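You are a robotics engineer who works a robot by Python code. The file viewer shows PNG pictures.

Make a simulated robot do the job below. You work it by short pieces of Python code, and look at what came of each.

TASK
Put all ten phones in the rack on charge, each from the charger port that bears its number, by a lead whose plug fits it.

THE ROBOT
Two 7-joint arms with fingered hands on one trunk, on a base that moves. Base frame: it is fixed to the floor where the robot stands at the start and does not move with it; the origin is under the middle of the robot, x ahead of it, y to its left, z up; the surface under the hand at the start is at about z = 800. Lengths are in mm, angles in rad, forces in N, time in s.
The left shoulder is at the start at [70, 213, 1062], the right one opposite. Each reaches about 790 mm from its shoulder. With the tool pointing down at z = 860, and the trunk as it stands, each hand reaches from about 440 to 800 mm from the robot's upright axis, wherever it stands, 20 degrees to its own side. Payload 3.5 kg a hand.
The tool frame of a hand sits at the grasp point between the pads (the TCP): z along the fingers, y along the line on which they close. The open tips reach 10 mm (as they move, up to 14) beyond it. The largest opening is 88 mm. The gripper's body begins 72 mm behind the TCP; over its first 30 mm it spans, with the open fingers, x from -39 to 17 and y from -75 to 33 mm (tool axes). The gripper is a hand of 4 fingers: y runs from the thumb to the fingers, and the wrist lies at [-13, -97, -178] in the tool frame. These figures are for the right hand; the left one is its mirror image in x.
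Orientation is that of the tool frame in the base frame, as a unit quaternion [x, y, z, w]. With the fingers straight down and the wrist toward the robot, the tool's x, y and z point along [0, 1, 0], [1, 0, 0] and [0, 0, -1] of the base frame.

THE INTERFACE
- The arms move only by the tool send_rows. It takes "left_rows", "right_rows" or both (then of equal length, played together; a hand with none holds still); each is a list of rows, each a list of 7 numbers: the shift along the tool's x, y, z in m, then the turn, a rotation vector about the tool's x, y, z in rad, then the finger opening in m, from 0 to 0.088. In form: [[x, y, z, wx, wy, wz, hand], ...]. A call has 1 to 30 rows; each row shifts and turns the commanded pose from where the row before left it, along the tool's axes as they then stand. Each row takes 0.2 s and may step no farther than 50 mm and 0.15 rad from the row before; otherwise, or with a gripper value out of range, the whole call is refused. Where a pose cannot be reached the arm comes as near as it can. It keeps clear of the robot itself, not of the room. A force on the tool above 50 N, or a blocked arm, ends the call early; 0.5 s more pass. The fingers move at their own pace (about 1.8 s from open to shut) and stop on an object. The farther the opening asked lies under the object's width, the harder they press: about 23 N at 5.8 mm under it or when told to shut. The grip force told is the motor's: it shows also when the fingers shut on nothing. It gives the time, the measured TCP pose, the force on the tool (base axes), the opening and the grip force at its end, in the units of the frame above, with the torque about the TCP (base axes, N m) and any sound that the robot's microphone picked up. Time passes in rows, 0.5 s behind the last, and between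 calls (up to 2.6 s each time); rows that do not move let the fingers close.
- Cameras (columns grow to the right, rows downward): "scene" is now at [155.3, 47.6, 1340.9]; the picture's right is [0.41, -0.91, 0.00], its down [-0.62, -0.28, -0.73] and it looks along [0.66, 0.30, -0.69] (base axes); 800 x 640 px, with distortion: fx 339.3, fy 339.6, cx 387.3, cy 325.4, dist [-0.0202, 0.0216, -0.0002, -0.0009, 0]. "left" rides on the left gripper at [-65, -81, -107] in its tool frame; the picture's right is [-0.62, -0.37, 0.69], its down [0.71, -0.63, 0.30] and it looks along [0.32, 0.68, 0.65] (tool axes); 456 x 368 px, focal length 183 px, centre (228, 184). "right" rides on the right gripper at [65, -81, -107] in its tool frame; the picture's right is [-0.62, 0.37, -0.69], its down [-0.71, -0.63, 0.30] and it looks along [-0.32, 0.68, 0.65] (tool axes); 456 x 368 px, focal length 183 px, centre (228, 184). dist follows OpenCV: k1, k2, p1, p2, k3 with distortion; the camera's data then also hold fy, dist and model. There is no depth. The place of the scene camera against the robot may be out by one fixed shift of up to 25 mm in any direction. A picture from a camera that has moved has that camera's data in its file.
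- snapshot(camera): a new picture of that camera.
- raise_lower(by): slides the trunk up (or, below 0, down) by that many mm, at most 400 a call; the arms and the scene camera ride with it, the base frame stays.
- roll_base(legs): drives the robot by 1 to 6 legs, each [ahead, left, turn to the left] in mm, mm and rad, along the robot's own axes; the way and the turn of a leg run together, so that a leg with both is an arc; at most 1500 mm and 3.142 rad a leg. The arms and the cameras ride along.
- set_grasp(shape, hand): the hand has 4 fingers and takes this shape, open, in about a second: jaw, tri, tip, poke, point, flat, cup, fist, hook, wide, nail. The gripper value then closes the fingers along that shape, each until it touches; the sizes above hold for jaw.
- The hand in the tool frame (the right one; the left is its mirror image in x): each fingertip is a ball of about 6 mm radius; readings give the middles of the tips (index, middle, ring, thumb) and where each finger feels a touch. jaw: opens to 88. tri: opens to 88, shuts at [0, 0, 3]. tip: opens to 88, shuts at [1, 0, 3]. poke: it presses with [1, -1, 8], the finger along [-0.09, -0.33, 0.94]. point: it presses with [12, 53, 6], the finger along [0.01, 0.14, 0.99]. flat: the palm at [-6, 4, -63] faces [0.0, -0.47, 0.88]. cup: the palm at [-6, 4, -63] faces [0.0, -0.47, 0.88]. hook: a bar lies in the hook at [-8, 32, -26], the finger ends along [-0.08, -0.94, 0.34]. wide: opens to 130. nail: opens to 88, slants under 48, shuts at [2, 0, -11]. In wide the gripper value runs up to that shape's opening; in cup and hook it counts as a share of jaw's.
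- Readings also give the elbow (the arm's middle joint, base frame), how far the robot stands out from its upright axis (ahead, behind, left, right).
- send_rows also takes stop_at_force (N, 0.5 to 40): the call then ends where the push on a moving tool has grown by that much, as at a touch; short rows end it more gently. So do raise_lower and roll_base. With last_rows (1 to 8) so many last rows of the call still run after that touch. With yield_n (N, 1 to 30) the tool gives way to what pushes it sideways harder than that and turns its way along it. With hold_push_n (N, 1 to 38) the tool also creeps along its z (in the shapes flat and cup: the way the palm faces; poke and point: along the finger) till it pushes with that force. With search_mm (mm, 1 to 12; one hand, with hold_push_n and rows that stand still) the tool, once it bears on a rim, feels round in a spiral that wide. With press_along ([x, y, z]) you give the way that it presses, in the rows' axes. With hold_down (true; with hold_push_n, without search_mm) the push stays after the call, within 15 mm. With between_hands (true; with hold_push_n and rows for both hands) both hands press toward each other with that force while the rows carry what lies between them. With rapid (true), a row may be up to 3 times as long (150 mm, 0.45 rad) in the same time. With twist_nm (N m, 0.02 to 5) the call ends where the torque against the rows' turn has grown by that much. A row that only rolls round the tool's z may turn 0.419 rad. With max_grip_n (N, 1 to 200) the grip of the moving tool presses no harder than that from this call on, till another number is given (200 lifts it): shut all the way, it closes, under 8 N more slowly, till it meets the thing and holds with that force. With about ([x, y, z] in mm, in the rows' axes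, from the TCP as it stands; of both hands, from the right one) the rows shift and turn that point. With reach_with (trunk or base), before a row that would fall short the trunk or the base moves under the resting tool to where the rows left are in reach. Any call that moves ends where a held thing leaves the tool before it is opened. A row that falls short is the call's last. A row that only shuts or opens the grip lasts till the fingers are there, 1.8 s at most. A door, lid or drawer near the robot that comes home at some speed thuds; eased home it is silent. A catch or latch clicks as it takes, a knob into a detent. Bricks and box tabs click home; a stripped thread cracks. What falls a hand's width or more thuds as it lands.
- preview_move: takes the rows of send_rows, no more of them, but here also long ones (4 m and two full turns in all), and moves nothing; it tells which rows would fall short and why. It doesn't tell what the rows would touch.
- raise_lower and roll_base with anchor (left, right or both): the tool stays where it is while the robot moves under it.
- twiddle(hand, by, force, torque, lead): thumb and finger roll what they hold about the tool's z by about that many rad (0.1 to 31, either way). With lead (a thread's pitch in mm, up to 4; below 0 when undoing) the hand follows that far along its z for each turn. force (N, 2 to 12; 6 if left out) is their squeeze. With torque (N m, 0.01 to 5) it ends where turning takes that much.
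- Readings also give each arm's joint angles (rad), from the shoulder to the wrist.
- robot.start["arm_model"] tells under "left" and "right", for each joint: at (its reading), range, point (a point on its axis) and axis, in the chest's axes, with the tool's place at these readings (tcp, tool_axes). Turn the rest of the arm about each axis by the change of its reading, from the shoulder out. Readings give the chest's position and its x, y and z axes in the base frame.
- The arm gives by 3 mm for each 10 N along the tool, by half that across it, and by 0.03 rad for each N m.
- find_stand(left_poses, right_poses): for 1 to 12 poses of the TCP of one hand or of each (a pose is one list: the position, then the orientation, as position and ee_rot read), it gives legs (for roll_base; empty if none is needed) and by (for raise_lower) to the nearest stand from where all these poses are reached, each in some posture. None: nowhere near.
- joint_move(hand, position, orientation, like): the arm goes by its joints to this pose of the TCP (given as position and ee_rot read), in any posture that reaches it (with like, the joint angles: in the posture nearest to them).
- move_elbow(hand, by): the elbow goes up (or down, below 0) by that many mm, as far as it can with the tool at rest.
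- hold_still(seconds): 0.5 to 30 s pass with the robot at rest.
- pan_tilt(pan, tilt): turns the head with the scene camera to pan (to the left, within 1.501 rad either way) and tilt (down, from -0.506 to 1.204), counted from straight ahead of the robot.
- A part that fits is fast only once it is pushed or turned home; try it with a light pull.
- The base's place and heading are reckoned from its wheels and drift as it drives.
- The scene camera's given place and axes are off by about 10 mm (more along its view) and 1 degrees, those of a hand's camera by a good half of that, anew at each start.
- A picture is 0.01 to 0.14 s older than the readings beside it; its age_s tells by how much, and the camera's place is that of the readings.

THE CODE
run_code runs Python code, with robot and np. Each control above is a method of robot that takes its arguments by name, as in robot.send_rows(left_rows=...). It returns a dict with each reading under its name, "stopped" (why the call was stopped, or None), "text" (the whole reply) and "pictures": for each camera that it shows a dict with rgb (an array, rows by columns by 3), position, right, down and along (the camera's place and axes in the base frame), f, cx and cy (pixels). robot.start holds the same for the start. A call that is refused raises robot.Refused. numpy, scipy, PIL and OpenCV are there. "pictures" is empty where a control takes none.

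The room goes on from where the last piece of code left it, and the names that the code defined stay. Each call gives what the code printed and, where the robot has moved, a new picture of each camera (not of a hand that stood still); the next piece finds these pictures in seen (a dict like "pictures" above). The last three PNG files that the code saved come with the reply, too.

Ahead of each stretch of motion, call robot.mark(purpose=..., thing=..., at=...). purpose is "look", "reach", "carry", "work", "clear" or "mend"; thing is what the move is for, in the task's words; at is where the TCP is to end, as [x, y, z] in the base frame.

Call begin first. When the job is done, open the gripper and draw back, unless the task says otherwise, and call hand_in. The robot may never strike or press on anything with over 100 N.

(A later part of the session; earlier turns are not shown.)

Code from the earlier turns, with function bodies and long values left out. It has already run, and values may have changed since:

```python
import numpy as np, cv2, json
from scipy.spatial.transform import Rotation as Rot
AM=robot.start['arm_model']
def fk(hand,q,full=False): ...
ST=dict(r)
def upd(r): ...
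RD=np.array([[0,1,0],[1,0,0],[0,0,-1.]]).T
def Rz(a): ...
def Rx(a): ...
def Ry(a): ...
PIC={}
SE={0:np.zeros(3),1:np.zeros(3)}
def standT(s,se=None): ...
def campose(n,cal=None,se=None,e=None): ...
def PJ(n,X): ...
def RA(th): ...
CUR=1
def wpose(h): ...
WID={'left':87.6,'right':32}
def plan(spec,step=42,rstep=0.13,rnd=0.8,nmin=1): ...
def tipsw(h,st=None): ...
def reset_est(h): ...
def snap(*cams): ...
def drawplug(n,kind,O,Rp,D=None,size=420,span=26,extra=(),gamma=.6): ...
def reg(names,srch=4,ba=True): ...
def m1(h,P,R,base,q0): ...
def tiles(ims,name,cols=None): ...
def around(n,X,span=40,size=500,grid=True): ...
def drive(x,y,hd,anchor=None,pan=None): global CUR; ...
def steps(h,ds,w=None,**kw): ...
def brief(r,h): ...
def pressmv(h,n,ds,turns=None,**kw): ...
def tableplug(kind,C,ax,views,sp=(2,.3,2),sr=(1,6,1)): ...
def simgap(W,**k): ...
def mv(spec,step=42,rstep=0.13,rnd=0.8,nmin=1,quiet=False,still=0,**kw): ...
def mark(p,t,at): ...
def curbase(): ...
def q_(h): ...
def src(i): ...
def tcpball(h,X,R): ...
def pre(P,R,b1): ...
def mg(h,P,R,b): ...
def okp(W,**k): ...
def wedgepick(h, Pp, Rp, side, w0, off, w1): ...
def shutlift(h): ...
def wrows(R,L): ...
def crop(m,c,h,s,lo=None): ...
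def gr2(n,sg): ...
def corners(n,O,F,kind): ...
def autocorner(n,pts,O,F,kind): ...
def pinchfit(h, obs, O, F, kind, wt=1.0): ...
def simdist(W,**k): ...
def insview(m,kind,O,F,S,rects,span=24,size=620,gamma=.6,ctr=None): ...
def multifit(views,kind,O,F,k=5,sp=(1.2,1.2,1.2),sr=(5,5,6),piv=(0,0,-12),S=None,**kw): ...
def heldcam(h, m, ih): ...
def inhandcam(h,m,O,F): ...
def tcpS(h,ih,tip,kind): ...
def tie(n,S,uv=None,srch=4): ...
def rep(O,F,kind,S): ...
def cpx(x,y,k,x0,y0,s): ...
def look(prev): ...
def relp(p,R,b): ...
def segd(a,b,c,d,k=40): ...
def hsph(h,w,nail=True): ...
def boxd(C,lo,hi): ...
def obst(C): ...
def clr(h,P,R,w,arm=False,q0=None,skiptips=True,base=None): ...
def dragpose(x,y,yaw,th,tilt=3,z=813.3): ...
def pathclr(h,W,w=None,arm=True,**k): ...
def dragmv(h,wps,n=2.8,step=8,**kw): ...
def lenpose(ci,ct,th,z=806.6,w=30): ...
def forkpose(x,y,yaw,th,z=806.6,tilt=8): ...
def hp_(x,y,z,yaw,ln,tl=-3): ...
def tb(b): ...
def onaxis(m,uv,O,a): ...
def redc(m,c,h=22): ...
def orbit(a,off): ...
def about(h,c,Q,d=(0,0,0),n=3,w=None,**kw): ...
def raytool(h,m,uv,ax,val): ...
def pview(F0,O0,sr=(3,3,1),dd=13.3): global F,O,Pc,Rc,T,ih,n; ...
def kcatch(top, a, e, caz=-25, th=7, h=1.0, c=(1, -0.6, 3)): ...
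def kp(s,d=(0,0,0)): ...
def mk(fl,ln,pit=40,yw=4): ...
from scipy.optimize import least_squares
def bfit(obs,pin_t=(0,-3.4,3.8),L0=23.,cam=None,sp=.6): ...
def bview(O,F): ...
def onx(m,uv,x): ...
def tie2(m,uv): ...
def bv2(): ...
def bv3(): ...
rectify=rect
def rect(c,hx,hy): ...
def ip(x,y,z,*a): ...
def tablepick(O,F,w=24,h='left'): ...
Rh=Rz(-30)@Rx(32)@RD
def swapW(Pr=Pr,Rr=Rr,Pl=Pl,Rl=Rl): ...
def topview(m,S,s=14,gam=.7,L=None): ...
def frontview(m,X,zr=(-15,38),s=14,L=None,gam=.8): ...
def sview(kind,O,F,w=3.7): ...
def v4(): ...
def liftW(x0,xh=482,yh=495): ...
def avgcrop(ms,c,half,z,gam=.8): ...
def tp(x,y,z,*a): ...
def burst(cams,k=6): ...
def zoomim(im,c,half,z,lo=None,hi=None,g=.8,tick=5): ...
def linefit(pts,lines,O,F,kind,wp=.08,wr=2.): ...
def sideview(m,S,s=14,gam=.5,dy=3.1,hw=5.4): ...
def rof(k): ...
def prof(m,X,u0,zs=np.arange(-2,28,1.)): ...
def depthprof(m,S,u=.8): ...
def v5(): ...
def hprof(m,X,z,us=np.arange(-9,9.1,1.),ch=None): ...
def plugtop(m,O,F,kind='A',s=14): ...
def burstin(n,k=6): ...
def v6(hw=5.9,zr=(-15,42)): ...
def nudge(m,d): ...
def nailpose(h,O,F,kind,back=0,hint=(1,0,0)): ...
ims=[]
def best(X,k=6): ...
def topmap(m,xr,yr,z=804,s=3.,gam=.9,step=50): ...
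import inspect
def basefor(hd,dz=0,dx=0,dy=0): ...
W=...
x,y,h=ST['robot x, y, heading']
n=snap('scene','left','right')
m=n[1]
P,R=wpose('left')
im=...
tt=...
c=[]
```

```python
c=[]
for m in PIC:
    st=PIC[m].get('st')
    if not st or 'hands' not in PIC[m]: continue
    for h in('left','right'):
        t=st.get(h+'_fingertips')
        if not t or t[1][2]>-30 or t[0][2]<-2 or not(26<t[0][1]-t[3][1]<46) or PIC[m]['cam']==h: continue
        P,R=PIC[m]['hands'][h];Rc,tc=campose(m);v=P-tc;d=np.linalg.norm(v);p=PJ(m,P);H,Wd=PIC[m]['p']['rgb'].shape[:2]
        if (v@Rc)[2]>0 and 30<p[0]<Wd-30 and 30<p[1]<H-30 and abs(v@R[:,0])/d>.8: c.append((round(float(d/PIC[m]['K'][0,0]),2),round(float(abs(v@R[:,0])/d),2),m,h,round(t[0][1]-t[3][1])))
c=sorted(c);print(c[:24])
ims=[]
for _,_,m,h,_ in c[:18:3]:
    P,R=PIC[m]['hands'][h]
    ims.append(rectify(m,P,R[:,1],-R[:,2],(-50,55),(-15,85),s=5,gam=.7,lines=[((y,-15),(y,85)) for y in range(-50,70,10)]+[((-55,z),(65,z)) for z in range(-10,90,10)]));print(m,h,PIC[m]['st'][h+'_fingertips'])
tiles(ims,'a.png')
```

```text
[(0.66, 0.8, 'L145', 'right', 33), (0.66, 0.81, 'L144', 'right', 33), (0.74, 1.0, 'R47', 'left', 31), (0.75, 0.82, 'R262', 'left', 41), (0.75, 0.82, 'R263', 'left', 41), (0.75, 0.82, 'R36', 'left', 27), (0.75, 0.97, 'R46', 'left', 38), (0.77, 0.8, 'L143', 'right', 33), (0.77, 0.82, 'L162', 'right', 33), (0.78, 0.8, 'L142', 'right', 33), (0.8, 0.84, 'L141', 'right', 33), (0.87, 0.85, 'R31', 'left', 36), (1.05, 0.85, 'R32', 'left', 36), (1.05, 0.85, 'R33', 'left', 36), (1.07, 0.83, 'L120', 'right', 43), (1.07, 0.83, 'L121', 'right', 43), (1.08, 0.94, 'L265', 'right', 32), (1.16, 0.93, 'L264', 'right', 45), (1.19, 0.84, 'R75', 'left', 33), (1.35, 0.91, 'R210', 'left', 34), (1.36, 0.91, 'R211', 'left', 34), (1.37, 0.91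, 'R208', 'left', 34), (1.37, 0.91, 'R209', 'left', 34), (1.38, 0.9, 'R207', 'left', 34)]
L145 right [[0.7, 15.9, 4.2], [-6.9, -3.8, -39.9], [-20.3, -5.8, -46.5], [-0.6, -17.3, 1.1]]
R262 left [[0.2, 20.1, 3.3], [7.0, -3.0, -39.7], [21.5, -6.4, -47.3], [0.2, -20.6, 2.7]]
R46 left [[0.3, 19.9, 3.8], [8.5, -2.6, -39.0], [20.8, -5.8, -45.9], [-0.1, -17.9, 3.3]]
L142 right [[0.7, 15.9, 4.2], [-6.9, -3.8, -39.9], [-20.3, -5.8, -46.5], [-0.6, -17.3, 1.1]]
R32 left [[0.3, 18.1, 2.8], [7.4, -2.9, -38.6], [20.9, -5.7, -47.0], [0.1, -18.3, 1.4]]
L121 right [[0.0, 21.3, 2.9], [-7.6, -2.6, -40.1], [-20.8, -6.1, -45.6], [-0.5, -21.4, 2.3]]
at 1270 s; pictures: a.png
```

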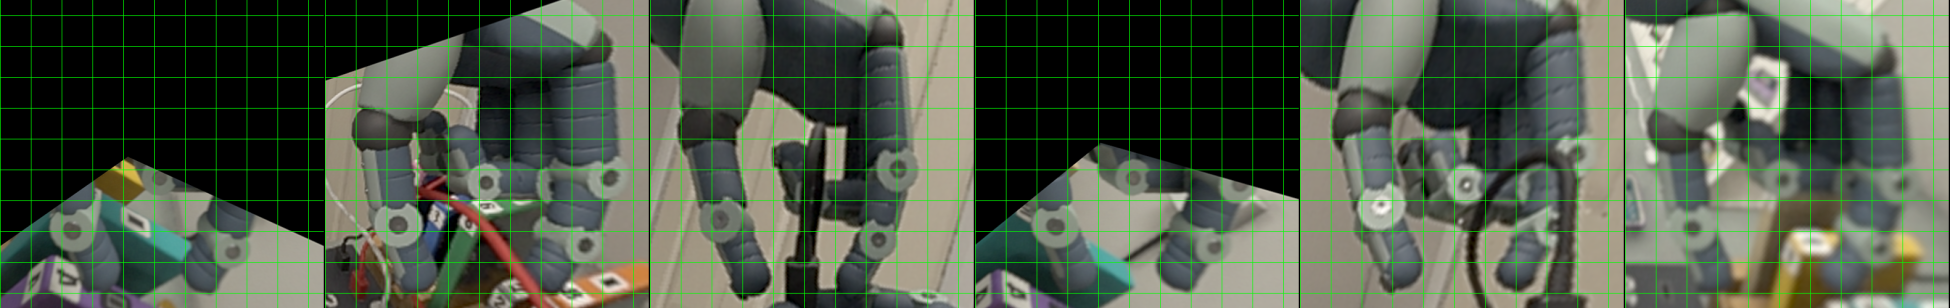

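```python
LEAN=0;Q8=np.eye(3)
O6,F6=tableplug('A',np.array([640,106,803.]),[0,1,0],[n[1],'S377'])
Rp=Rz(0)@RD;Pp=np.array([639,106,809.5])
W={'left':[(np.array([570,135,945.]),Rz(-12)@RD,27),(Pp+[-14,1,62],Rp,23,26),(Pp+[-3,0,22],Rp,22,12)]}
simgap(W,step=32);pathclr('left',W,step=32)
if okp(W,step=32):
    mark('reach','white lead for phone 6',Pp)
    r=mv(W,step=32,still=2)
    n=snap('scene','left','right');reg(n)
    O6,F6=tableplug('A',O6-9.9*F6[:,2],F6[:,2],[n[1]]);print(tipsw('left')[[0,3]],ST['left_fingertips'])
    tiles([drawplug(n[1],'A',O6,F6,size=450,span=40,gamma=1.3),plugtop(n[1],O6,F6),topmap(n[1],(600,680),(70,150),z=801,s=7,step=10,gam=1.2)],'a.png')
```

```text
fit A score 93.8 shift [ 0.85 -0.04 -1.16] turn [ 0.   -1.43  0.04]
A centre [640.84 104.84 803.94] axis [-0.02  1.    0.  ]
gaps [99, 111, 100, 94, 95, 102, 113, 126, 130, 132, 135, 137]
['99', '99', '99', '99', '98', '76', '55', '38', '28', '20boa', '12boa', '8boa']
left [636.9 106.4 831.7] F [-0.1, 0.1, 0.5] w 21.7 g 0.1 t 1272.4  ['left_mean force: [-0.16, -0.29, -0.37]']
   err [1.3 0.5 0.3] [0.3 0.2 0.1] q [0.7, 0.0, 2.1, 1.0, -0.1, 1.3, -1.8]
snap ['S379', 'L430', 'R450']
{'S379': (0, array([0., 0., 0., 0., 0., 0.])), 'L430': (0, array([0., 0., 0., 0., 0., 0.])), 'R450': (1, array([ 0.1, -0.3, -0.2,  0.6, -0.2,  0.4]))}
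fit A score 61.3 shift [-1.    0.01  0.79] turn [ 0.04  1.11 -0.04]
A centre [639.82 105.61 803.89] axis [-0.01  1.    0.  ]
[[653.66 106.85 827.2 ]
 [619.96 106.61 828.39]] [[-0.1, 16.8, 4.2], [6.9, -2.9, -39.7], [20.6, -5.9, -46.2], [-0.3, -16.9, 3.1]]
at 1272 s; pictures: scene, left, a.png
```

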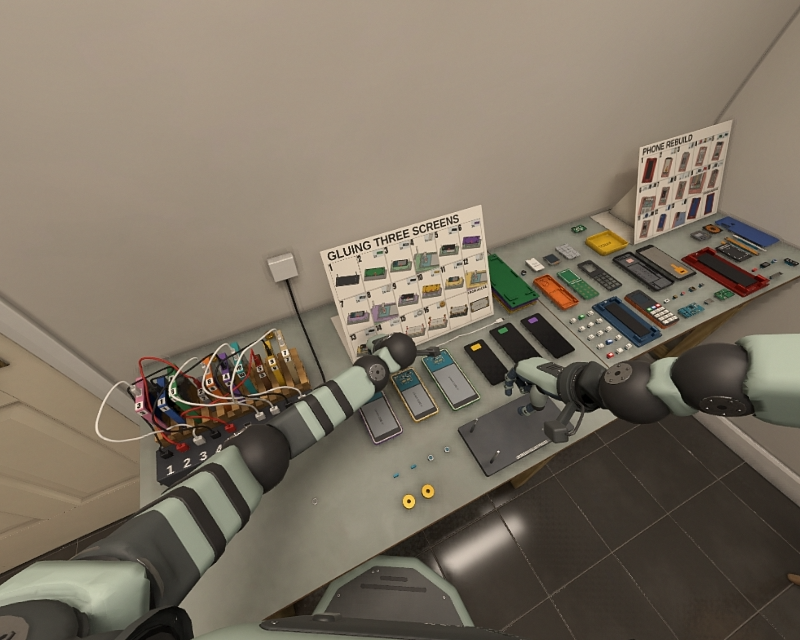

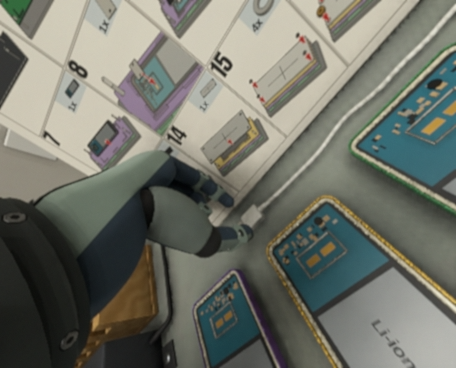

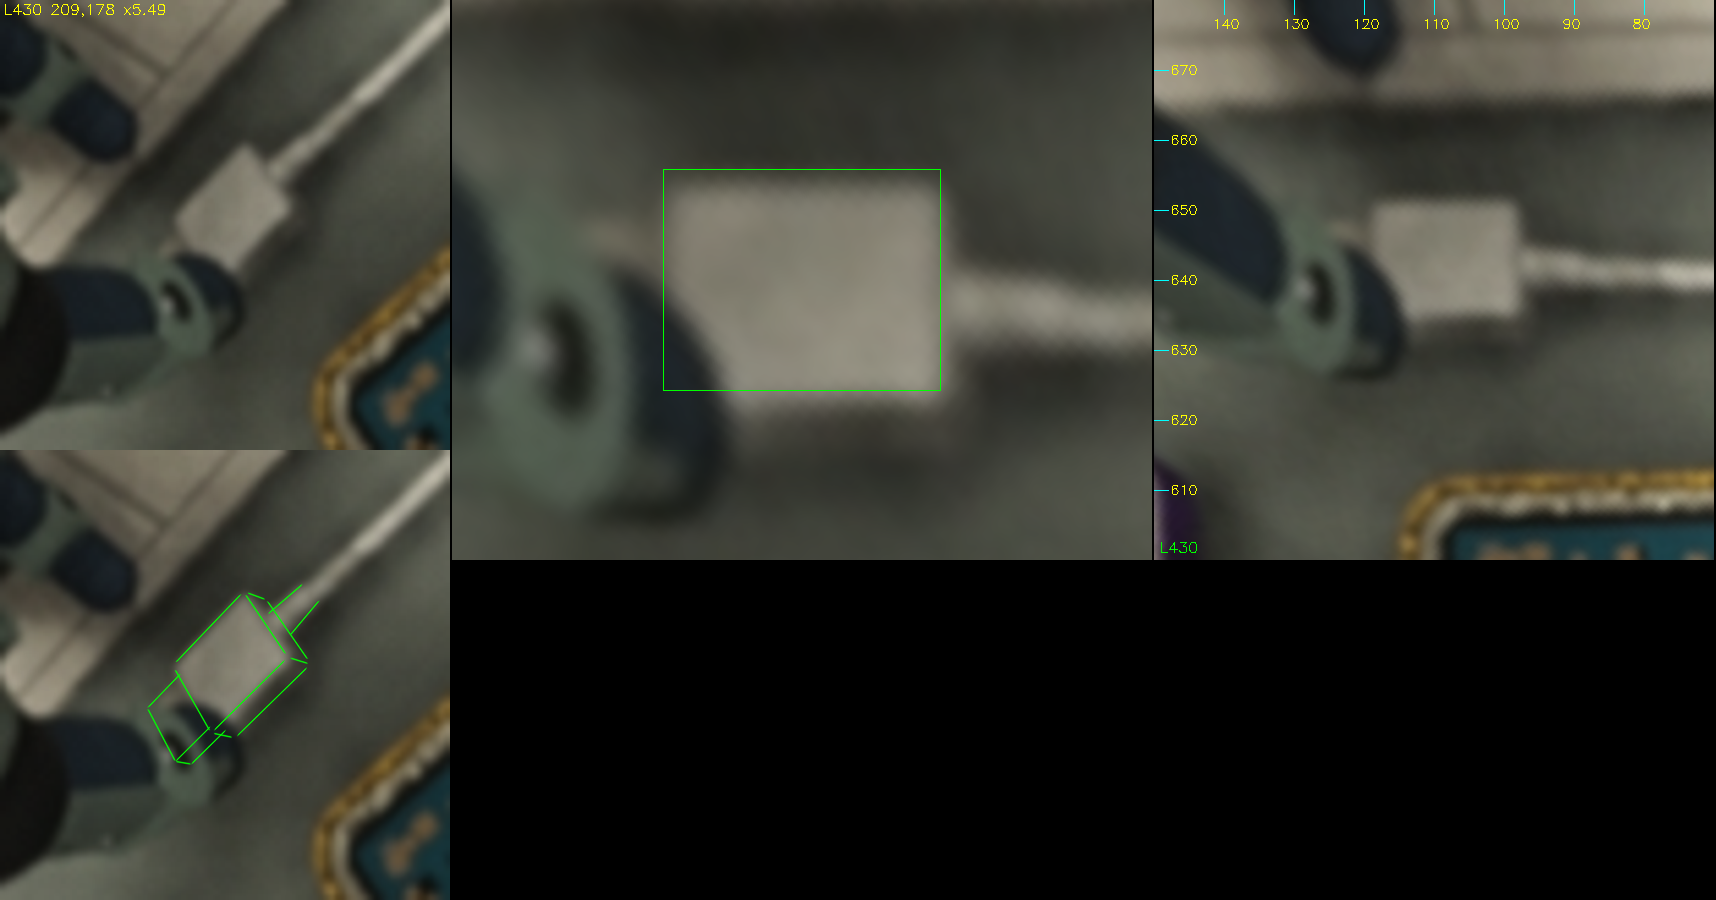

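```python
P,R=wpose('left');Rp=Ry(-2.0)@R;Cb=np.array([638.3,105.3,806.]);Pp=Cb-Rp@[-.2,0,3.65];print(Pp)
mv({'left':[(Pp+[0,0,9],Rp,22),(Pp+[0,0,2.5],Rp,22,4)]},step=10,stop_at_force=3)
print(tipsw('left')[[0,3]],ST['left_touch'])
n=snap('left');reg(n)
tiles([drawplug(n[0],'A',O6+[-1.1,-.3,0],F6,size=450,span=36,gamma=.9)],'a.png')
```

```text
[638.18 105.49 809.65]
left [638.7 105.6 812.7] F [-0.6, 0.6, 0.4] w 21.7 g 0.1 t 1273.8  []
   err [1.4 0.3 1.6] [-0.   0.1  0.1] q [0.7, 0.0, 2.1, 0.9, -0.1, 1.2, -1.8]
[[655.62 105.58 809.03]
 [621.9  105.27 809.08]] [[-1.2, 5.1, 4.4], None, None, [-0.6, -3.0, 2.4]]
snap ['L431']
{'L431': (0, array([0., 0., 0., 0., 0., 0.]))}
at 1274 s; pictures: scene, left, a.png
```

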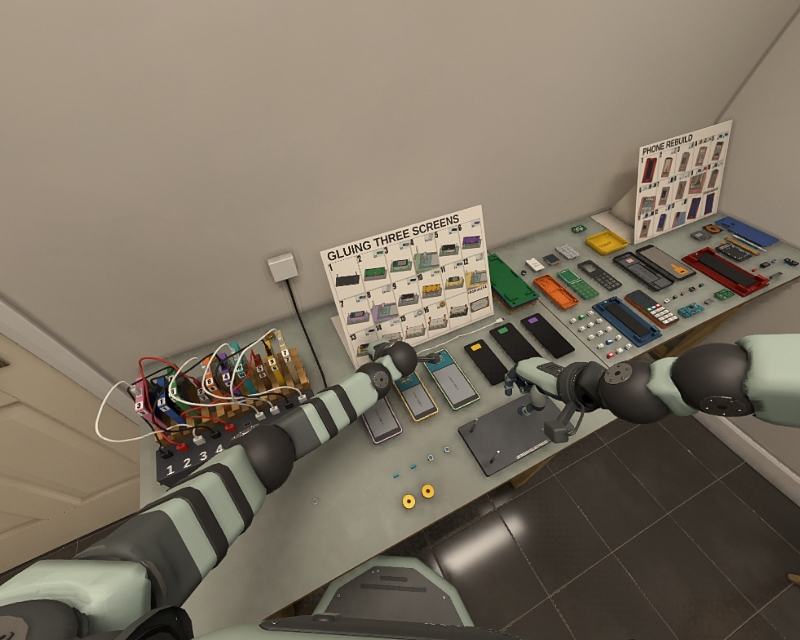

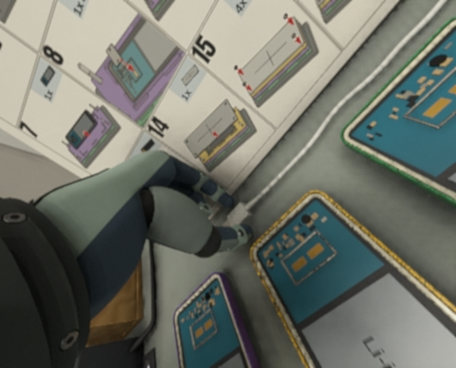

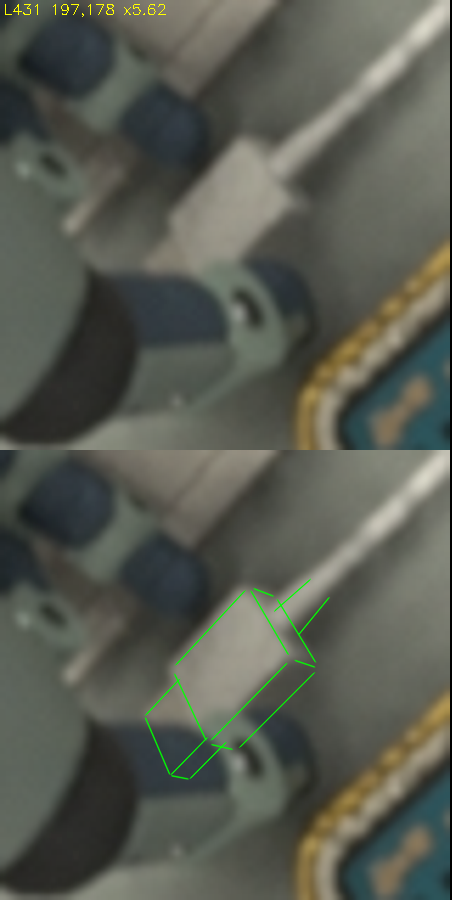

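```python
n=snap('scene','left');reg(n)
print(ST.get('time'),wpose('left')[0],tipsw('left')[[0,3]],ST['left_fingertips'],ST['left_width'],WID)
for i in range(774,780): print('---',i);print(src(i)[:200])
tiles([drawplug(n[1],'A',O6+[-1.1,-.3,0],F6,size=450,span=36,gamma=.9)],'a.png')
```

```text
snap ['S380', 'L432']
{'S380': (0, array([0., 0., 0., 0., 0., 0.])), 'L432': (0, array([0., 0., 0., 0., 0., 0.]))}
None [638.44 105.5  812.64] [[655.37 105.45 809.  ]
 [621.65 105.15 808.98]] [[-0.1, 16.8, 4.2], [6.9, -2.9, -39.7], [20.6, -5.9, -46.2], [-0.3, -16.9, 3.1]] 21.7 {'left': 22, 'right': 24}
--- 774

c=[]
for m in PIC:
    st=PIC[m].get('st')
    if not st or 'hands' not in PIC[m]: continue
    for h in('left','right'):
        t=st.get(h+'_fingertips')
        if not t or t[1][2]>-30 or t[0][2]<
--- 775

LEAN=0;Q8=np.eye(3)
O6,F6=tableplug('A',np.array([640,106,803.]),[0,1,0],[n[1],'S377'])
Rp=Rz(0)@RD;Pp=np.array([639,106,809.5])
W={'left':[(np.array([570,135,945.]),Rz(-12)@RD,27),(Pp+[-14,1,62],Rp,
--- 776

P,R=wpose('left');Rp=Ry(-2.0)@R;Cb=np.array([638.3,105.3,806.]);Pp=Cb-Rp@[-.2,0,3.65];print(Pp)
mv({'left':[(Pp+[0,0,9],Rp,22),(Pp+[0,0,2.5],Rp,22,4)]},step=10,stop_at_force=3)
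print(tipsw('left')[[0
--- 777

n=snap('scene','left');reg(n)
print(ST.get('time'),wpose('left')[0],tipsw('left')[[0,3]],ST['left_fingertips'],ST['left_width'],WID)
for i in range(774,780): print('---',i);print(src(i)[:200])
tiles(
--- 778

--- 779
at 1274 s; pictures: a.png
```

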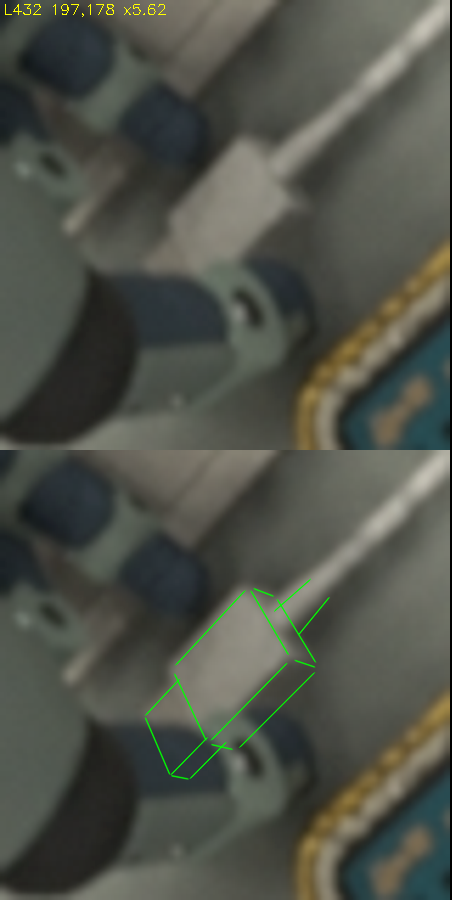

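```python
r=upd(robot.send_rows(left_rows=[[0,0,0,0,0,0,.022]]*5,hold_push_n=3));reset_est('left');brief(r,'left')
print(tipsw('left')[[0,3]],ST['left_fingertips'],r.get('left_touch'))
```

```text
left [638.  104.8 810.7] F [0.2, 0.1, 4.6] w 22.0 g 0.0 t 1274.9  ['left_mean force: [-0.14, -0.01, 1.9]', 'left_touch: [-, -, -, [-2.6, -19.5, 10.1]]']
[[654.95 104.77 807.05]
 [621.2  104.76 807.95]] [[-0.1, 16.8, 4.2], [6.9, -2.9, -39.7], [20.6, -5.9, -46.2], [0.0, -16.9, 2.2]] [None, None, None, [-2.6, -19.5, 10.1]]
at 1275 s; pictures: scene
```

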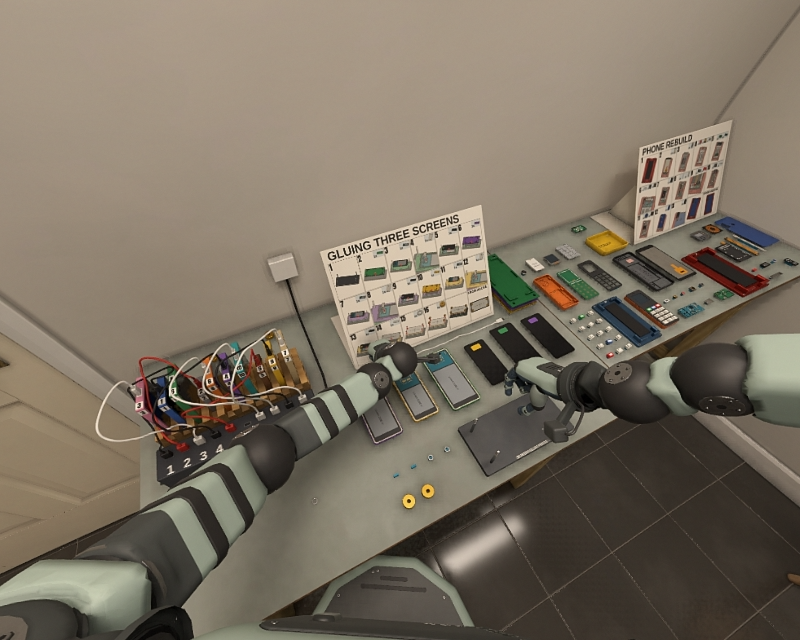

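```python
r=pressmv('left',3,[[.2,.1,-.1]]*2+[[0,0,0]]*2,turns=[(0,.9,0)]*2+[(0,0,0)]*2)
print(tipsw('left')[[0,3]],ST['left_fingertips'],r.get('left_touch'))
z=[0,0,0,0,0,0]
r=upd(robot.send_rows(left_rows=[z+[0]]*5,hold_push_n=3,max_grip_n=5));WID['left']=0;reset_est('left');brief(r,'left')
print(tipsw('left')[[0,3]],ST['left_fingertips'],r.get('left_touch'))
n=snap('left');reg(n)
tiles([drawplug(n[0],'A',O6+[-.5,-.3,0],F6,size=450,span=36,gamma=.9)],'a.png')
```

```text
left [638.9 105.1 809.5] F [0.4, 0.0, 1.3] w 21.4 g 0.1 t 1275.9  ['left_mean force: [0.14, 0.62, 3.27]', 'left_touch: [[-0.3, 29.2, -10.1], -, -, [-2.4, -21.0, 10.3]]']
   moved [ 0.9   0.31 -1.2 ]
[[655.53 105.54 806.27]
 [620.93 105.62 806.42]] [[0.4, 16.6, 3.3], [6.9, -2.9, -39.7], [20.6, -5.9, -46.2], [0.5, -18.0, 3.0]] [[-0.3, 29.2, -10.1], None, None, [-2.4, -21.0, 10.3]]
left [638.7 105.5 809.8] F [-1.2, 0.0, 1.7] w 8.7 g 4.9 t 1277.4  ['left_mean force: [-0.86, 0.1, 3.03]', 'left_touch: [[-0.2, 6.8, 4.2], -, -, [-1.2, -11.8, 4.0]]']
[[648.62 103.94 806.42]
 [624.42 105.32 806.76]] [[-1.6, 9.9, 3.4], [7.8, -3.2, -45.2], [20.1, -5.7, -49.8], [-0.2, -14.3, 3.0]] [[-0.2, 6.8, 4.2], None, None, [-1.2, -11.8, 4.0]]
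snap ['L433']
{'L433': (0, array([0., 0., 0., 0., 0., 0.]))}
at 1277 s; pictures: scene, left, a.png
```

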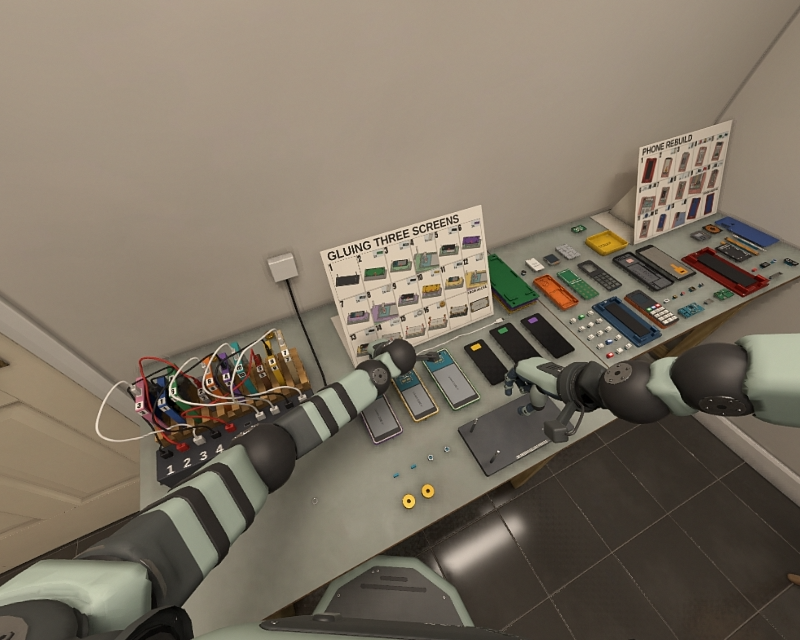

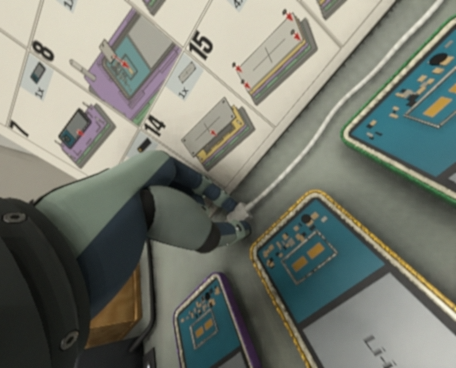

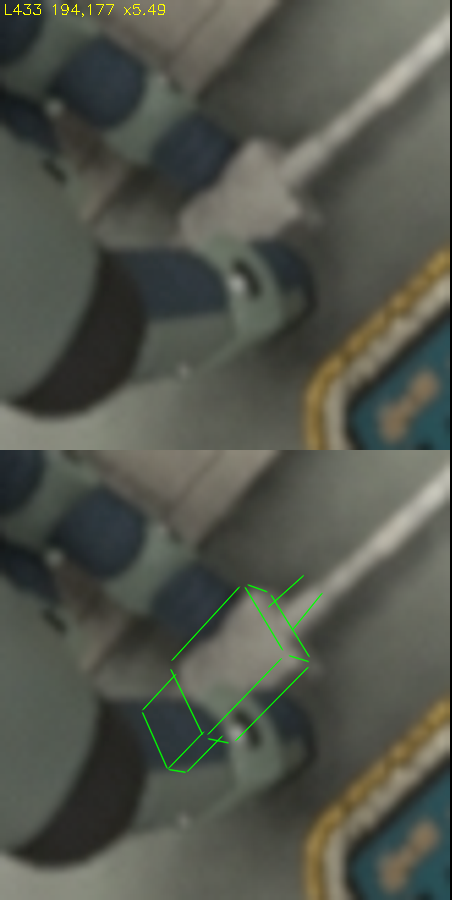

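```python
mark('carry','white lead for phone 6',[480,170,1205])
r=steps('left',[[0,0,3],[-.5,0,6],[-.5,0,8],[-.5,0,8],[0,0,0],[0,0,0]]);print(ST['left_fingertips'],r.get('left_touch'))
n=snap('left','right');reg(n)
tiles([crop(n[0],(240,215),40,9),around(n[1],wpose('left')[0],60,720,False)],'a.png')
```

```text
left [637.3 107.3 835.2] F [-0.3, -0.3, 0.5] w 8.2 g 4.6 t 1278.8  ['left_mean force: [-0.19, 0.0, -0.12]', 'left_touch: [[-1.5, 7.2, 4.0], -, -, [0.1, -8.8, 3.3]]']
   moved [-1.3   2.19 25.44]
[[-1.6, 9.9, 3.4], [6.8, -2.1, -46.6], [20.6, -4.3, -54.2], [-0.2, -14.3, 3.0]] [[-1.5, 7.2, 4.0], None, None, [0.1, -8.8, 3.3]]
snap ['L434', 'R451']
{'L434': (0, array([0., 0., 0., 0., 0., 0.])), 'R451': (1, array([ 0.1, -0.2, -0.2,  0.5, -0.1,  0.4]))}
at 1279 s; pictures: scene, left, a.png
```

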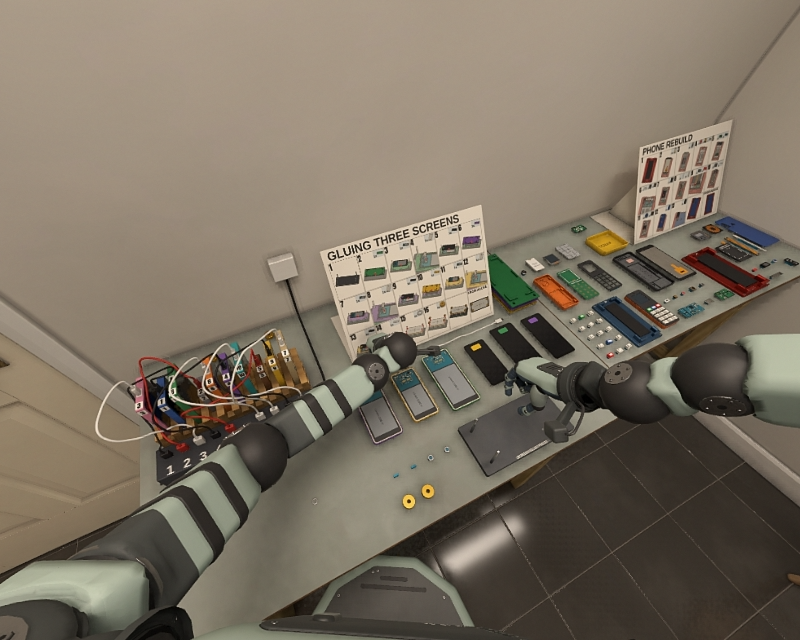

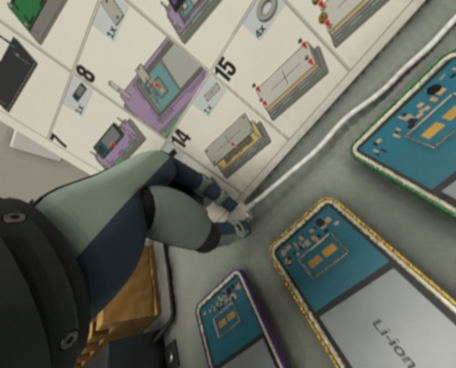

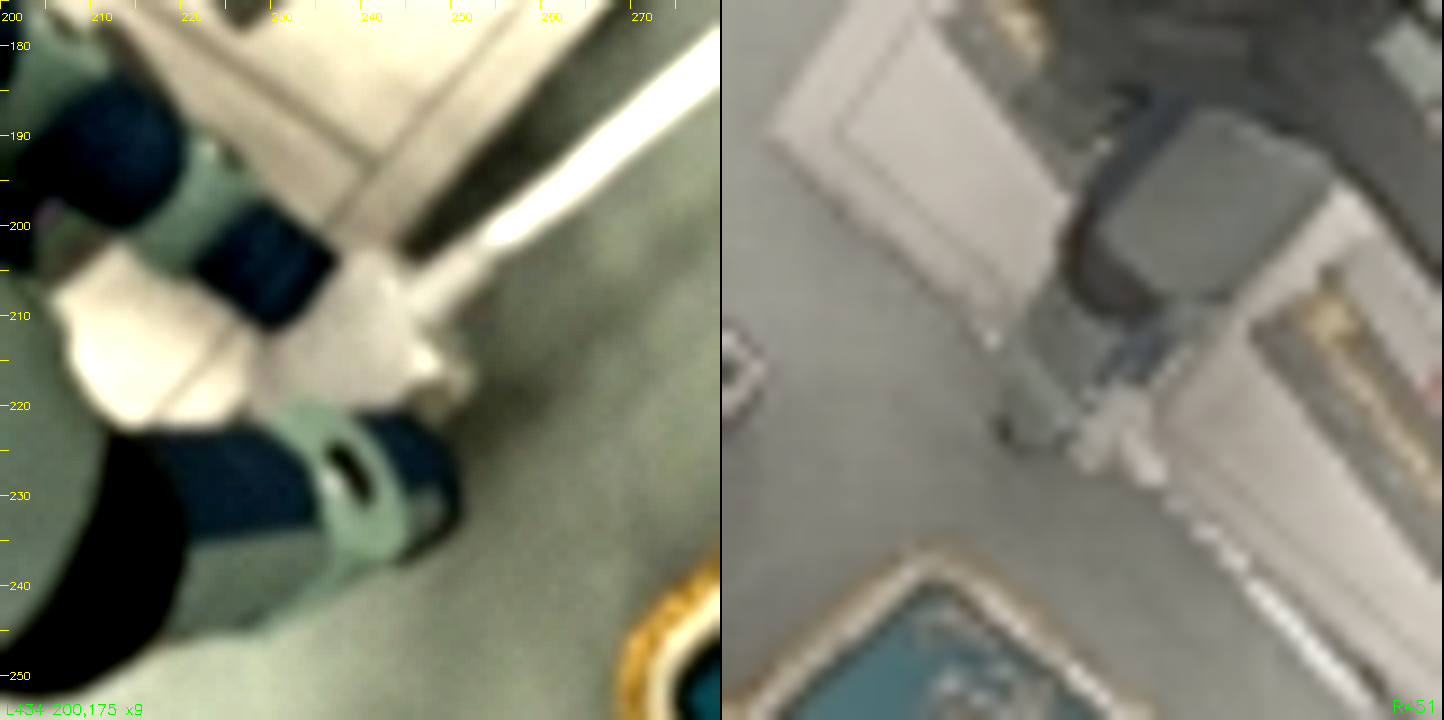

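```python
b=curbase();x,y,h=ST['robot x, y, heading'];Pb=np.array([*b[:2],0]);dh=20.3-np.degrees(h);print(b,dh)
Rs,ts=standT(CUR);ax=Rs@np.array([x,y,0])+ts;print(ax)
Pstd=np.array([479,489,1224.]);Pend=ax+Rz(-dh)@(Pstd-np.array([89,345,0]));Rend=Rz(-dh)@Rh;print(Pend)
WL=[(np.array([637,104,900.]),Rx(10)@RD,0,22),(np.array([637,104,1020.]),Rz(-10)@Rx(26)@RD,0,32),(np.array([637,108,1120.]),Rz(-20)@Rx(32)@RD,0,26),(np.array([636,112,1200.]),Rh,0,14),
    (np.array([605,122,1222.]),Rz(-10)@Rh,0,14),(np.array([510,150,1224.]),Rz(-36)@Rh,0,22),(Pend,Rend,0,13)]
q=q_('left')
for p,R_,*_ in WL: print(p,m1('left',p,R_,b,q))
W={'left':WL};simgap(W,step=32);pathclr('left',W,step=32);print(len(plan(W,step=32)['left_rows']),okp(W,step=32))
```

```text
[np.float64(95.2), np.float64(342.8), np.float64(1268.7), np.float64(-27.788453063844926)] 48.08845306384492
[ 83.69 343.15   0.  ]
[ 451.37  149.11 1224.  ]
[637. 104. 900.] 0.37
[ 637.  104. 1020.] 0.13
[ 637.  108. 1120.] 0.0
[ 636.  112. 1200.] -9.0
[ 605.  122. 1222.] -19.0
[ 510.  150. 1224.] -33.0
[ 451.37  149.11 1224.  ] -40.0
gaps [133, 125, 121, 117, 115, 112, 107, 105, 108, 114, 123, 132, 141, 150, 157, 165, 172, 176, 179, 181, 182, 175, 172, 173, 175, 176, 177, 178, 175, 169]
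['23', '33', '43', '55', '70', '85', '99', '99', '99', '99', '99', '99', '99', '99', '99', '99', '99', '99', '99', '99', '99', '99', '99', '99', '99', '99', '99', '99', '99', '99']
['left hand would fall short: row 16, 18, 19, 20, 21, 22, 23, 24, 25 (row 16: joint 6 at its end (1 is at the shoulder); short by 8.0 mm and 0.017 rad; another posture of the arm reaches the last pose; with reach_with the robot looks for a place from which the rows are in reach)']
30 False
at 1279 s; pictures: scene
```

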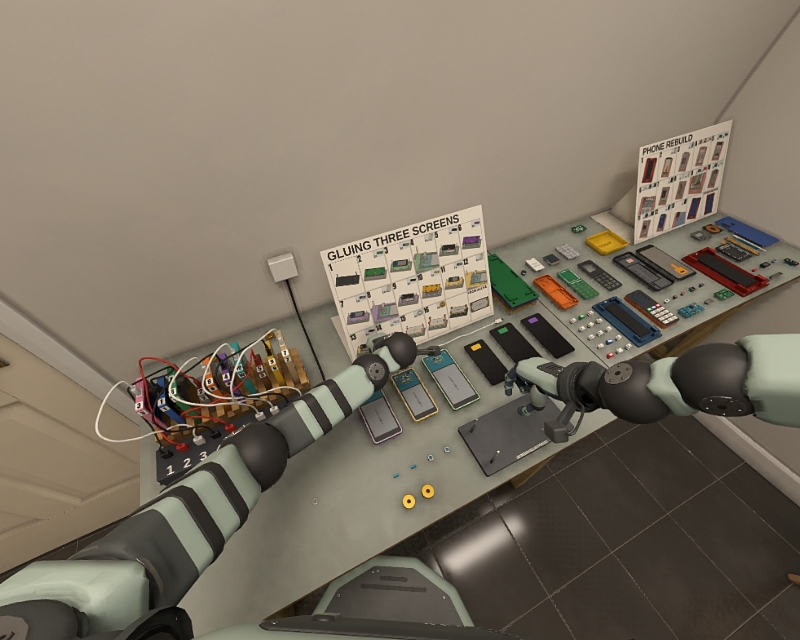

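```python
for m in PIC:
    st=PIC[m].get('st')
    if st and m[0]=='S' and 'hands' in PIC[m] and PIC[m]['hands']['left'][0][2]>1190 and int(m[1:])>250: print(m,PIC[m]['hands']['left'][0].round(),np.round(st['left_joint angles'],2),st['left_elbow'],st['chest position'])
print(q_('left'),ST['left_elbow']);print([j['range'] for j in robot.start['arm_model']['left']['joints']] if 'joints' in robot.start['arm_model']['left'] else robot.start['arm_model']['left'])
```

```text
S251 [ 482.  494. 1204.] [ 2.59  0.25  1.39  2.12  1.17 -0.04 -0.68] [215.5, 667.8, 1458.1] [94.6, 346.0, 1214.1]
S273 [ 481.  495. 1206.] [ 2.48  0.22  1.35  2.22  1.18  0.12 -0.58] [242.6, 665.0, 1500.1] [95.2, 345.2, 1270.4]
S274 [ 481.  495. 1206.] [ 2.48  0.22  1.35  2.22  1.18  0.12 -0.58] [242.6, 665.0, 1500.1] [95.2, 345.2, 1270.4]
S275 [ 481.  495. 1206.] [ 2.48  0.21  1.35  2.22  1.18  0.12 -0.57] [244.2, 669.7, 1502.7] [95.3, 347.0, 1271.5]
S297 [ 480.  494. 1205.] [ 2.71  0.14  1.13  2.25  0.89  0.08 -0.52] [204.4, 631.9, 1534.1] [95.7, 346.1, 1268.6]
S298 [ 480.  494. 1205.] [ 2.71  0.14  1.13  2.25  0.89  0.08 -0.52] [204.4, 631.9, 1534.1] [95.7, 346.1, 1268.6]
S299 [ 480.  494. 1205.] [ 2.71  0.14  1.13  2.25  0.89  0.08 -0.52] [204.4, 631.9, 1534.1] [95.6, 346.3, 1268.6]
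S300 [ 480.  494. 1205.] [ 2.71  0.14  1.13  2.25  0.89  0.08 -0.52] [204.4, 631.9, 1534.1] [95.6, 346.3, 1268.6]
S352 [ 481.  495. 1204.] [ 2.76  0.17  0.99  2.22  0.67  0.   -0.54] [189.8, 639.5, 1543.6] [94.9, 346.6, 1274.0]
S353 [ 481.  495. 1204.] [ 2.76  0.17  0.99  2.22  0.67  0.   -0.54] [189.8, 639.5, 1543.6] [94.9, 346.6, 1274.0]
S354 [ 481.  495. 1204.] [ 2.76  0.17  0.98  2.22  0.67  0.   -0.54] [189.8, 639.5, 1543.6] [94.7, 346.6, 1274.0]
S355 [ 481.  495. 1204.] [ 2.76  0.17  0.98  2.22  0.67  0.   -0.54] [189.8, 639.5, 1543.6] [94.7, 346.7, 1274.0]
S356 [ 481.  495. 1204.] [ 2.76  0.17  0.98  2.22  0.67  0.   -0.54] [189.8, 639.5, 1543.6] [94.7, 346.7, 1274.0]
[ 0.74  0.03  2.14  1.02 -0.05  1.31 -1.82] [434.3, 393.9, 1064.0]
{'at': [2.96357, -0.05149, -1.08367, 1.79978, -0.96709, -0.62971, -0.18727], 'range': [[-1.15192, 2.96706], [-0.40143, 2.56563], [-2.56563, 2.56563], [0.03491, 2.51327], [-1.46608, 1.46608], [-2.00713, 2.00713], [-3.00197, 3.00197]], 'point': [[67.6, 144.1, 0.5], [67.6, 211.6, 0.6], [83.0, 206.9, 87.6], [132.6, 221.6, 289.7], [233.0, 419.0, 259.9], [301.7, 426.9, 238.7], [334.9, 427.0, 194.9]], 'axis': [[0.0, -1.0, -0.0013], [-0.9846, -0.0002, 0.1748], [-0.1745, 0.0526, -0.9832], [-0.8659, 0.4672, 0.1787], [0.2764, 0.149, 0.9494], [0.1482, -0.9827, 0.1111], [-0.6046, -0.0012, 0.7965]], 'slides': [False, False, False, False, False, False, False], 'tcp': [399.2, 414.6, 61.2], 'tool_axes': [[0.0, 1.0, 0.0015], [1.0, 0.0, 0.0035], [0.0035, 0.0015, -1.0]]}
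at 1279 s; pictures: none, as the robot has not moved
```

```python
def scan(h,P,R,q0,q1s,base=None):
    bb=base or curbase();c,Rc=np.array(bb[:3],float),Rz(bb[3]);rg=np.array(AM[h]['range']);Pl=Rc.T@(np.array(P)-c);Rl=Rc.T@R;out=[];q=np.array(q0,float)
    for a in q1s:
        def f(x):
            p,Rr=fk(h,np.r_[a,x]);return np.r_[(p-Pl)/10,Rot.from_matrix(Rr.T@Rl).as_rotvec()*20]
        s=least_squares(f,q[1:],max_nfev=60);qq=np.r_[a,s.x]
        if s.cost<.02:
            q=qq;pts=fk(h,q,True)[2];mg=np.minimum(q-rg[:,0],rg[:,1]-q);out.append('%.1f: m%.2f(j%d) ez%d'%(a,mg.min(),mg.argmin()+1,(Rc@pts[3]+c)[2]))
        else: out.append('%.1f: -'%a)
    return out
for p,R_,*_ in [wpose('left')]+WL: print(p.round(),scan('left',p,R_,q_('left'),np.arange(.7,2.9,.2)))
```

```text
[637. 107. 835.] ['0.7: m0.40(j3) ez1054', '0.9: m0.48(j2) ez1095', '1.1: m0.42(j2) ez1138', '1.3: m0.29(j2) ez1180', '1.5: m0.03(j2) ez1223', '1.7: -', '1.9: -', '2.1: -', '2.3: -', '2.5: -', '2.7: -']
[637. 104. 900.] ['0.7: -', '0.9: m0.34(j3) ez1100', '1.1: m0.31(j2) ez1150', '1.3: m0.20(j5) ez1194', '1.5: m0.05(j2) ez1229', '1.7: m-0.27(j2) ez1271', '1.9: -', '2.1: -', '2.3: -', '2.5: -', '2.7: -']
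[ 637.  104. 1020.] ['0.7: -', '0.9: -', '1.1: m0.12(j6) ez1146', '1.3: -', '1.5: -', '1.7: -', '1.9: -', '2.1: -', '2.3: -', '2.5: -', '2.7: -']
[ 637.  108. 1120.] ['0.7: -', '0.9: -', '1.1: -', '1.3: m-0.57(j3) ez1225', '1.5: m-0.32(j5) ez1277', '1.7: m-0.28(j5) ez1310', '1.9: m-0.12(j5) ez1343', '2.1: m-0.07(j2) ez1378', '2.3: m-0.31(j2) ez1396', '2.5: -', '2.7: -']
[ 636.  112. 1200.] ['0.7: -', '0.9: -', '1.1: -', '1.3: m-0.80(j3) ez1227', '1.5: m-1.55(j3) ez1268', '1.7: -', '1.9: -', '2.1: -', '2.3: -', '2.5: -', '2.7: -']
[ 605.  122. 1222.] ['0.7: -', '0.9: -', '1.1: m-0.18(j3) ez1164', '1.3: m-0.25(j7) ez1206', '1.5: m-0.57(j7) ez1256', '1.7: m-0.78(j7) ez1306', '1.9: m-0.89(j7) ez1354', '2.1: m-1.26(j6) ez1394', '2.3: -', '2.5: -', '2.7: -']
[ 510.  150. 1224.] ['0.7: -', '0.9: m-0.29(j7) ez1112', '1.1: m-0.47(j7) ez1153', '1.3: m-0.59(j7) ez1203', '1.5: m-0.68(j7) ez1256', '1.7: m-0.74(j7) ez1308', '1.9: m-0.78(j7) ez1359', '2.1: m-0.79(j7) ez1408', '2.3: m-0.84(j6) ez1452', '2.5: m-1.18(j5) ez1481', '2.7: -']
[ 451.  149. 1224.] ['0.7: m-0.35(j7) ez1097', '0.9: m-0.48(j7) ez1110', '1.1: m-0.57(j7) ez1152', '1.3: m-0.64(j7) ez1203', '1.5: m-0.69(j7) ez1256', '1.7: m-0.73(j7) ez1309', '1.9: m-0.75(j7) ez1361', '2.1: m-0.76(j7) ez1410', '2.3: m-0.77(j5) ez1454', '2.5: m-1.07(j5) ez1488', '2.7: m-1.45(j5) ez1498']
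at 1279 s; pictures: none, as the robot has not moved
```

```python
rg=np.array(AM['left']['range']);rng=np.random.default_rng(0)
def swivel(h,P,R,q0,base=None,n=60,ds=.09):
    bb=base or curbase();c,Rc=np.array(bb[:3],float),Rz(bb[3]);rg=np.array(AM[h]['range']);Pl=Rc.T@(np.array(P)-c);Rl=Rc.T@R
    def f(q):
        p,Rr=fk(h,q);return np.r_[(p-Pl)/200,Rot.from_matrix(Rr.T@Rl).as_rotvec()]
    def J(q): f0=f(q);return np.array([(f(q+1e-5*e)-f0)/1e-5 for e in np.eye(7)]).T
    def proj(q):
        for i in range(25):
            e=f(q)
            if np.linalg.norm(e)<1e-3: return q
            d=np.linalg.pinv(J(q),1e-3)@e;q=q-d*min(1,.4/np.linalg.norm(d))
        return None
    q=proj(np.array(q0,float))
    if q is None: return []
    out=[]
    for sg in(-1,1):
        qq=q.copy();v=None;L=[]
        for i in range(n):
            N=np.linalg.svd(J(qq))[2][-1];N=N*sg*np.sign(N[0]) if v is None else N*np.sign(N@v);v=N;qq=proj(qq+ds*N)
            if qq is None: break
            mg=np.minimum(qq-rg[:,0],rg[:,1]-qq)
            if mg.min()<-.45: break
            L.append((int((Rc@fk(h,qq,True)[2][3]+c)[2]),round(float(mg.min()),2),int(mg.argmin()+1),qq))
        out=L[::-1] if sg<0 else out+L
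    return out
def sw(P,R,q0=None,k=4):
    o=swivel('left',P,R,q_('left') if q0 is None else q0);print(np.round(P),' '.join('%d:%.2f/j%d'%a[:3] for a in o[::k]));return o
o=sw(*wpose('left'));print(o[0][3].round(2),o[-1][3].round(2))
for z in(950,1050,1130,1200):
    for yw,rl in((0,0),(-30,10),(-30,30),(-55,30),(-75,30)):
        print(yw,rl,end=' ');o=sw(np.array([637,108,z]),Rz(yw)@Rx(rl)@RD)
```

```text
[637. 107. 835.] 1074:-0.39/j3 1063:-0.16/j3 1054:0.04/j3 1049:0.20/j3 1048:0.31/j3 1051:0.38/j3 1057:0.42/j3 1070:0.46/j3 1083:0.48/j2 1100:0.47/j2 1120:0.45/j2 1140:0.41/j2 1159:0.36/j2 1176:0.31/j2 1190:0.24/j2 1203:0.17/j2 1215:0.10/j2 1225:0.01/j2 1232:-0.08/j2 1234:-0.17/j2 1232:-0.26/j2 1224:-0.34/j2
[ 0.63 -0.47  2.96  0.77 -1.01  0.67 -3.26] [ 1.48 -0.74 -0.6   1.04  0.09 -0.27  1.29]
0 0 [637 108 950] 1088:-0.43/j7 1085:-0.24/j7 1082:-0.00/j7 1079:0.24/j7 1076:0.38/j6 1073:0.37/j3 1072:0.31/j3 1073:0.23/j3 1077:0.17/j3 1084:0.12/j3 1095:0.10/j3 1112:0.13/j3 1134:0.09/j5 1160:0.01/j5 1185:0.01/j5 1211:0.04/j5 1237:0.10/j5 1262:0.18/j5 1287:0.29/j5 1309:0.23/j2 1327:0.13/j2 1339:0.02/j2
-30 10 [637 108 950] 1053:-0.39/j7 1052:-0.14/j7 1052:0.11/j7 1054:0.17/j3 1058:0.14/j3 1067:0.11/j3 1079:0.12/j3 1095:0.16/j3 1118:0.28/j3 1146:0.24/j5 1176:0.22/j5 1207:0.24/j5 1239:0.30/j5 1270:0.39/j5 1299:0.42/j2 1325:0.32/j2 1344:0.20/j2 1354:0.07/j2 1356:-0.07/j2 1349:-0.22/j2
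-30 30 [637 108 950] 1092:-0.43/j7 1093:-0.19/j7 1093:0.05/j7 1094:0.27/j7 1095:0.39/j6 1098:0.39/j6 1106:0.40/j6 1117:0.40/j3 1132:0.39/j2 1153:0.23/j5 1178:0.12/j5 1201:0.08/j5 1222:0.09/j5 1242:0.12/j5 1262:0.16/j2 1279:0.09/j2 1294:0.00/j2 1306:-0.10/j2 1311:-0.21/j2 1311:-0.32/j2 1304:-0.42/j2
-55 30 [637 108 950] 1046:-0.41/j7 1053:-0.15/j7 1061:0.10/j7 1070:0.35/j7 1087:0.39/j3 1106:0.45/j3 1131:0.54/j5 1161:0.43/j5 1194:0.39/j5 1229:0.40/j5 1263:0.45/j5 1294:0.41/j2 1320:0.30/j2 1340:0.16/j2 1350:0.01/j2 1350:-0.15/j2 1340:-0.31/j2
-75 30 [637 108 950] 1021:-0.40/j7 1033:-0.13/j7 1051:0.11/j3 1075:0.25/j3 1113:0.48/j3 1148:0.69/j5 1185:0.71/j5 1223:0.75/j5 1261:0.71/j2 1297:0.62/j2 1328:0.50/j2 1351:0.35/j2 1364:0.18/j2 1366:0.00/j2 1355:-0.18/j2 1336:-0.34/j2
0 0 [ 637  108 1050] 1123:-0.43/j3 1111:-0.31/j3 1103:-0.20/j3 1097:-0.09/j3 1096:0.01/j3 1100:0.15/j6 1106:0.14/j6 1115:0.13/j6 1127:0.10/j6 1141:0.06/j6 1157:-0.01/j6 1175:-0.16/j7 1195:-0.33/j5
-30 10 [ 637  108 1050] 1108:-0.42/j7 1098:-0.21/j7 1089:-0.01/j7 1084:0.10/j3 1081:0.01/j3 1082:-0.10/j3 1086:-0.19/j3 1094:-0.27/j3 1105:-0.34/j3 1119:-0.41/j3
-30 30 [ 637  108 1050] 1182:-0.42/j5 1163:-0.22/j5 1147:-0.13/j3 1134:-0.04/j3 1125:0.04/j3 1119:0.13/j3 1118:0.18/j6 1120:0.18/j6 1125:0.18/j6 1132:0.04/j7 1141:-0.16/j7 1150:-0.36/j7
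-55 30 [ 637  108 1050] 1081:-0.44/j7 1078:-0.23/j7 1076:-0.02/j7 1078:0.07/j3 1083:-0.01/j3 1092:-0.06/j3 1103:-0.08/j3 1119:-0.07/j3 1142:-0.17/j5 1170:-0.17/j5 1201:-0.10/j5 1236:-0.02/j5 1272:0.08/j5 1310:0.19/j5 1345:0.32/j5 1377:0.41/j2 1403:0.29/j2 1420:0.16/j2 1426:0.01/j2
-75 30 [ 637  108 1050] 1042:-0.45/j7 1047:-0.29/j3 1055:-0.32/j3 1071:-0.30/j3 1089:-0.21/j3 1114:-0.04/j3 1144:0.12/j5 1179:0.18/j5 1217:0.27/j5 1257:0.37/j5 1297:0.48/j5 1337:0.61/j5 1374:0.63/j2 1405:0.51/j2 1428:0.37/j2 1440:0.20/j2 1439:0.02/j2 1426:-0.16/j2
0 0 [ 637  108 1130] 1142:-0.44/j3 1134:-0.30/j3 1131:-0.17/j3 1132:-0.04/j3 1140:0.00/j6 1151:-0.01/j6 1165:-0.04/j6 1182:-0.09/j6 1202:-0.16/j6 1224:-0.27/j6 1247:-0.43/j6
-30 10 [ 637  108 1130] 1125:-0.42/j3 1118:-0.30/j3 1116:-0.16/j3 1118:-0.04/j3 1125:0.06/j7 1135:-0.12/j7 1149:-0.30/j7
-30 30 [ 637  108 1130] 1171:-0.43/j3 1160:-0.28/j3 1152:-0.15/j3 1147:-0.03/j3 1147:0.04/j6 1152:0.05/j6 1160:0.05/j6 1171:-0.05/j7 1184:-0.23/j7 1199:-0.41/j7
-55 30 [ 637  108 1130] 1116:-0.44/j7 1108:-0.26/j7 1104:-0.07/j7 1104:-0.12/j3 1108:-0.25/j3 1116:-0.35/j3
-75 30 [ 637  108 1130] 
0 0 [ 637  108 1200] 1181:-0.44/j3 1176:-0.29/j3 1175:-0.15/j3 1181:-0.09/j6 1191:-0.10/j6 1206:-0.13/j6 1223:-0.18/j6 1244:-0.25/j6 1266:-0.36/j6
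-30 10 [ 637  108 1200] 1164:-0.42/j3 1160:-0.29/j3 1161:-0.13/j3 1168:-0.00/j3 1179:-0.14/j7 1194:-0.31/j7
-30 30 [ 637  108 1200] 1202:-0.42/j3 1192:-0.28/j3 1186:-0.14/j3 1185:-0.05/j6 1190:-0.03/j6 1199:-0.03/j6 1211:-0.13/j7 1226:-0.31/j7
-55 30 [ 637  108 1200] 1152:-0.43/j3 1145:-0.30/j3 1142:-0.15/j3 1145:-0.27/j7 1153:-0.44/j7
-75 30 [ 637  108 1200]
at 1279 s; pictures: none, as the robot has not moved
```

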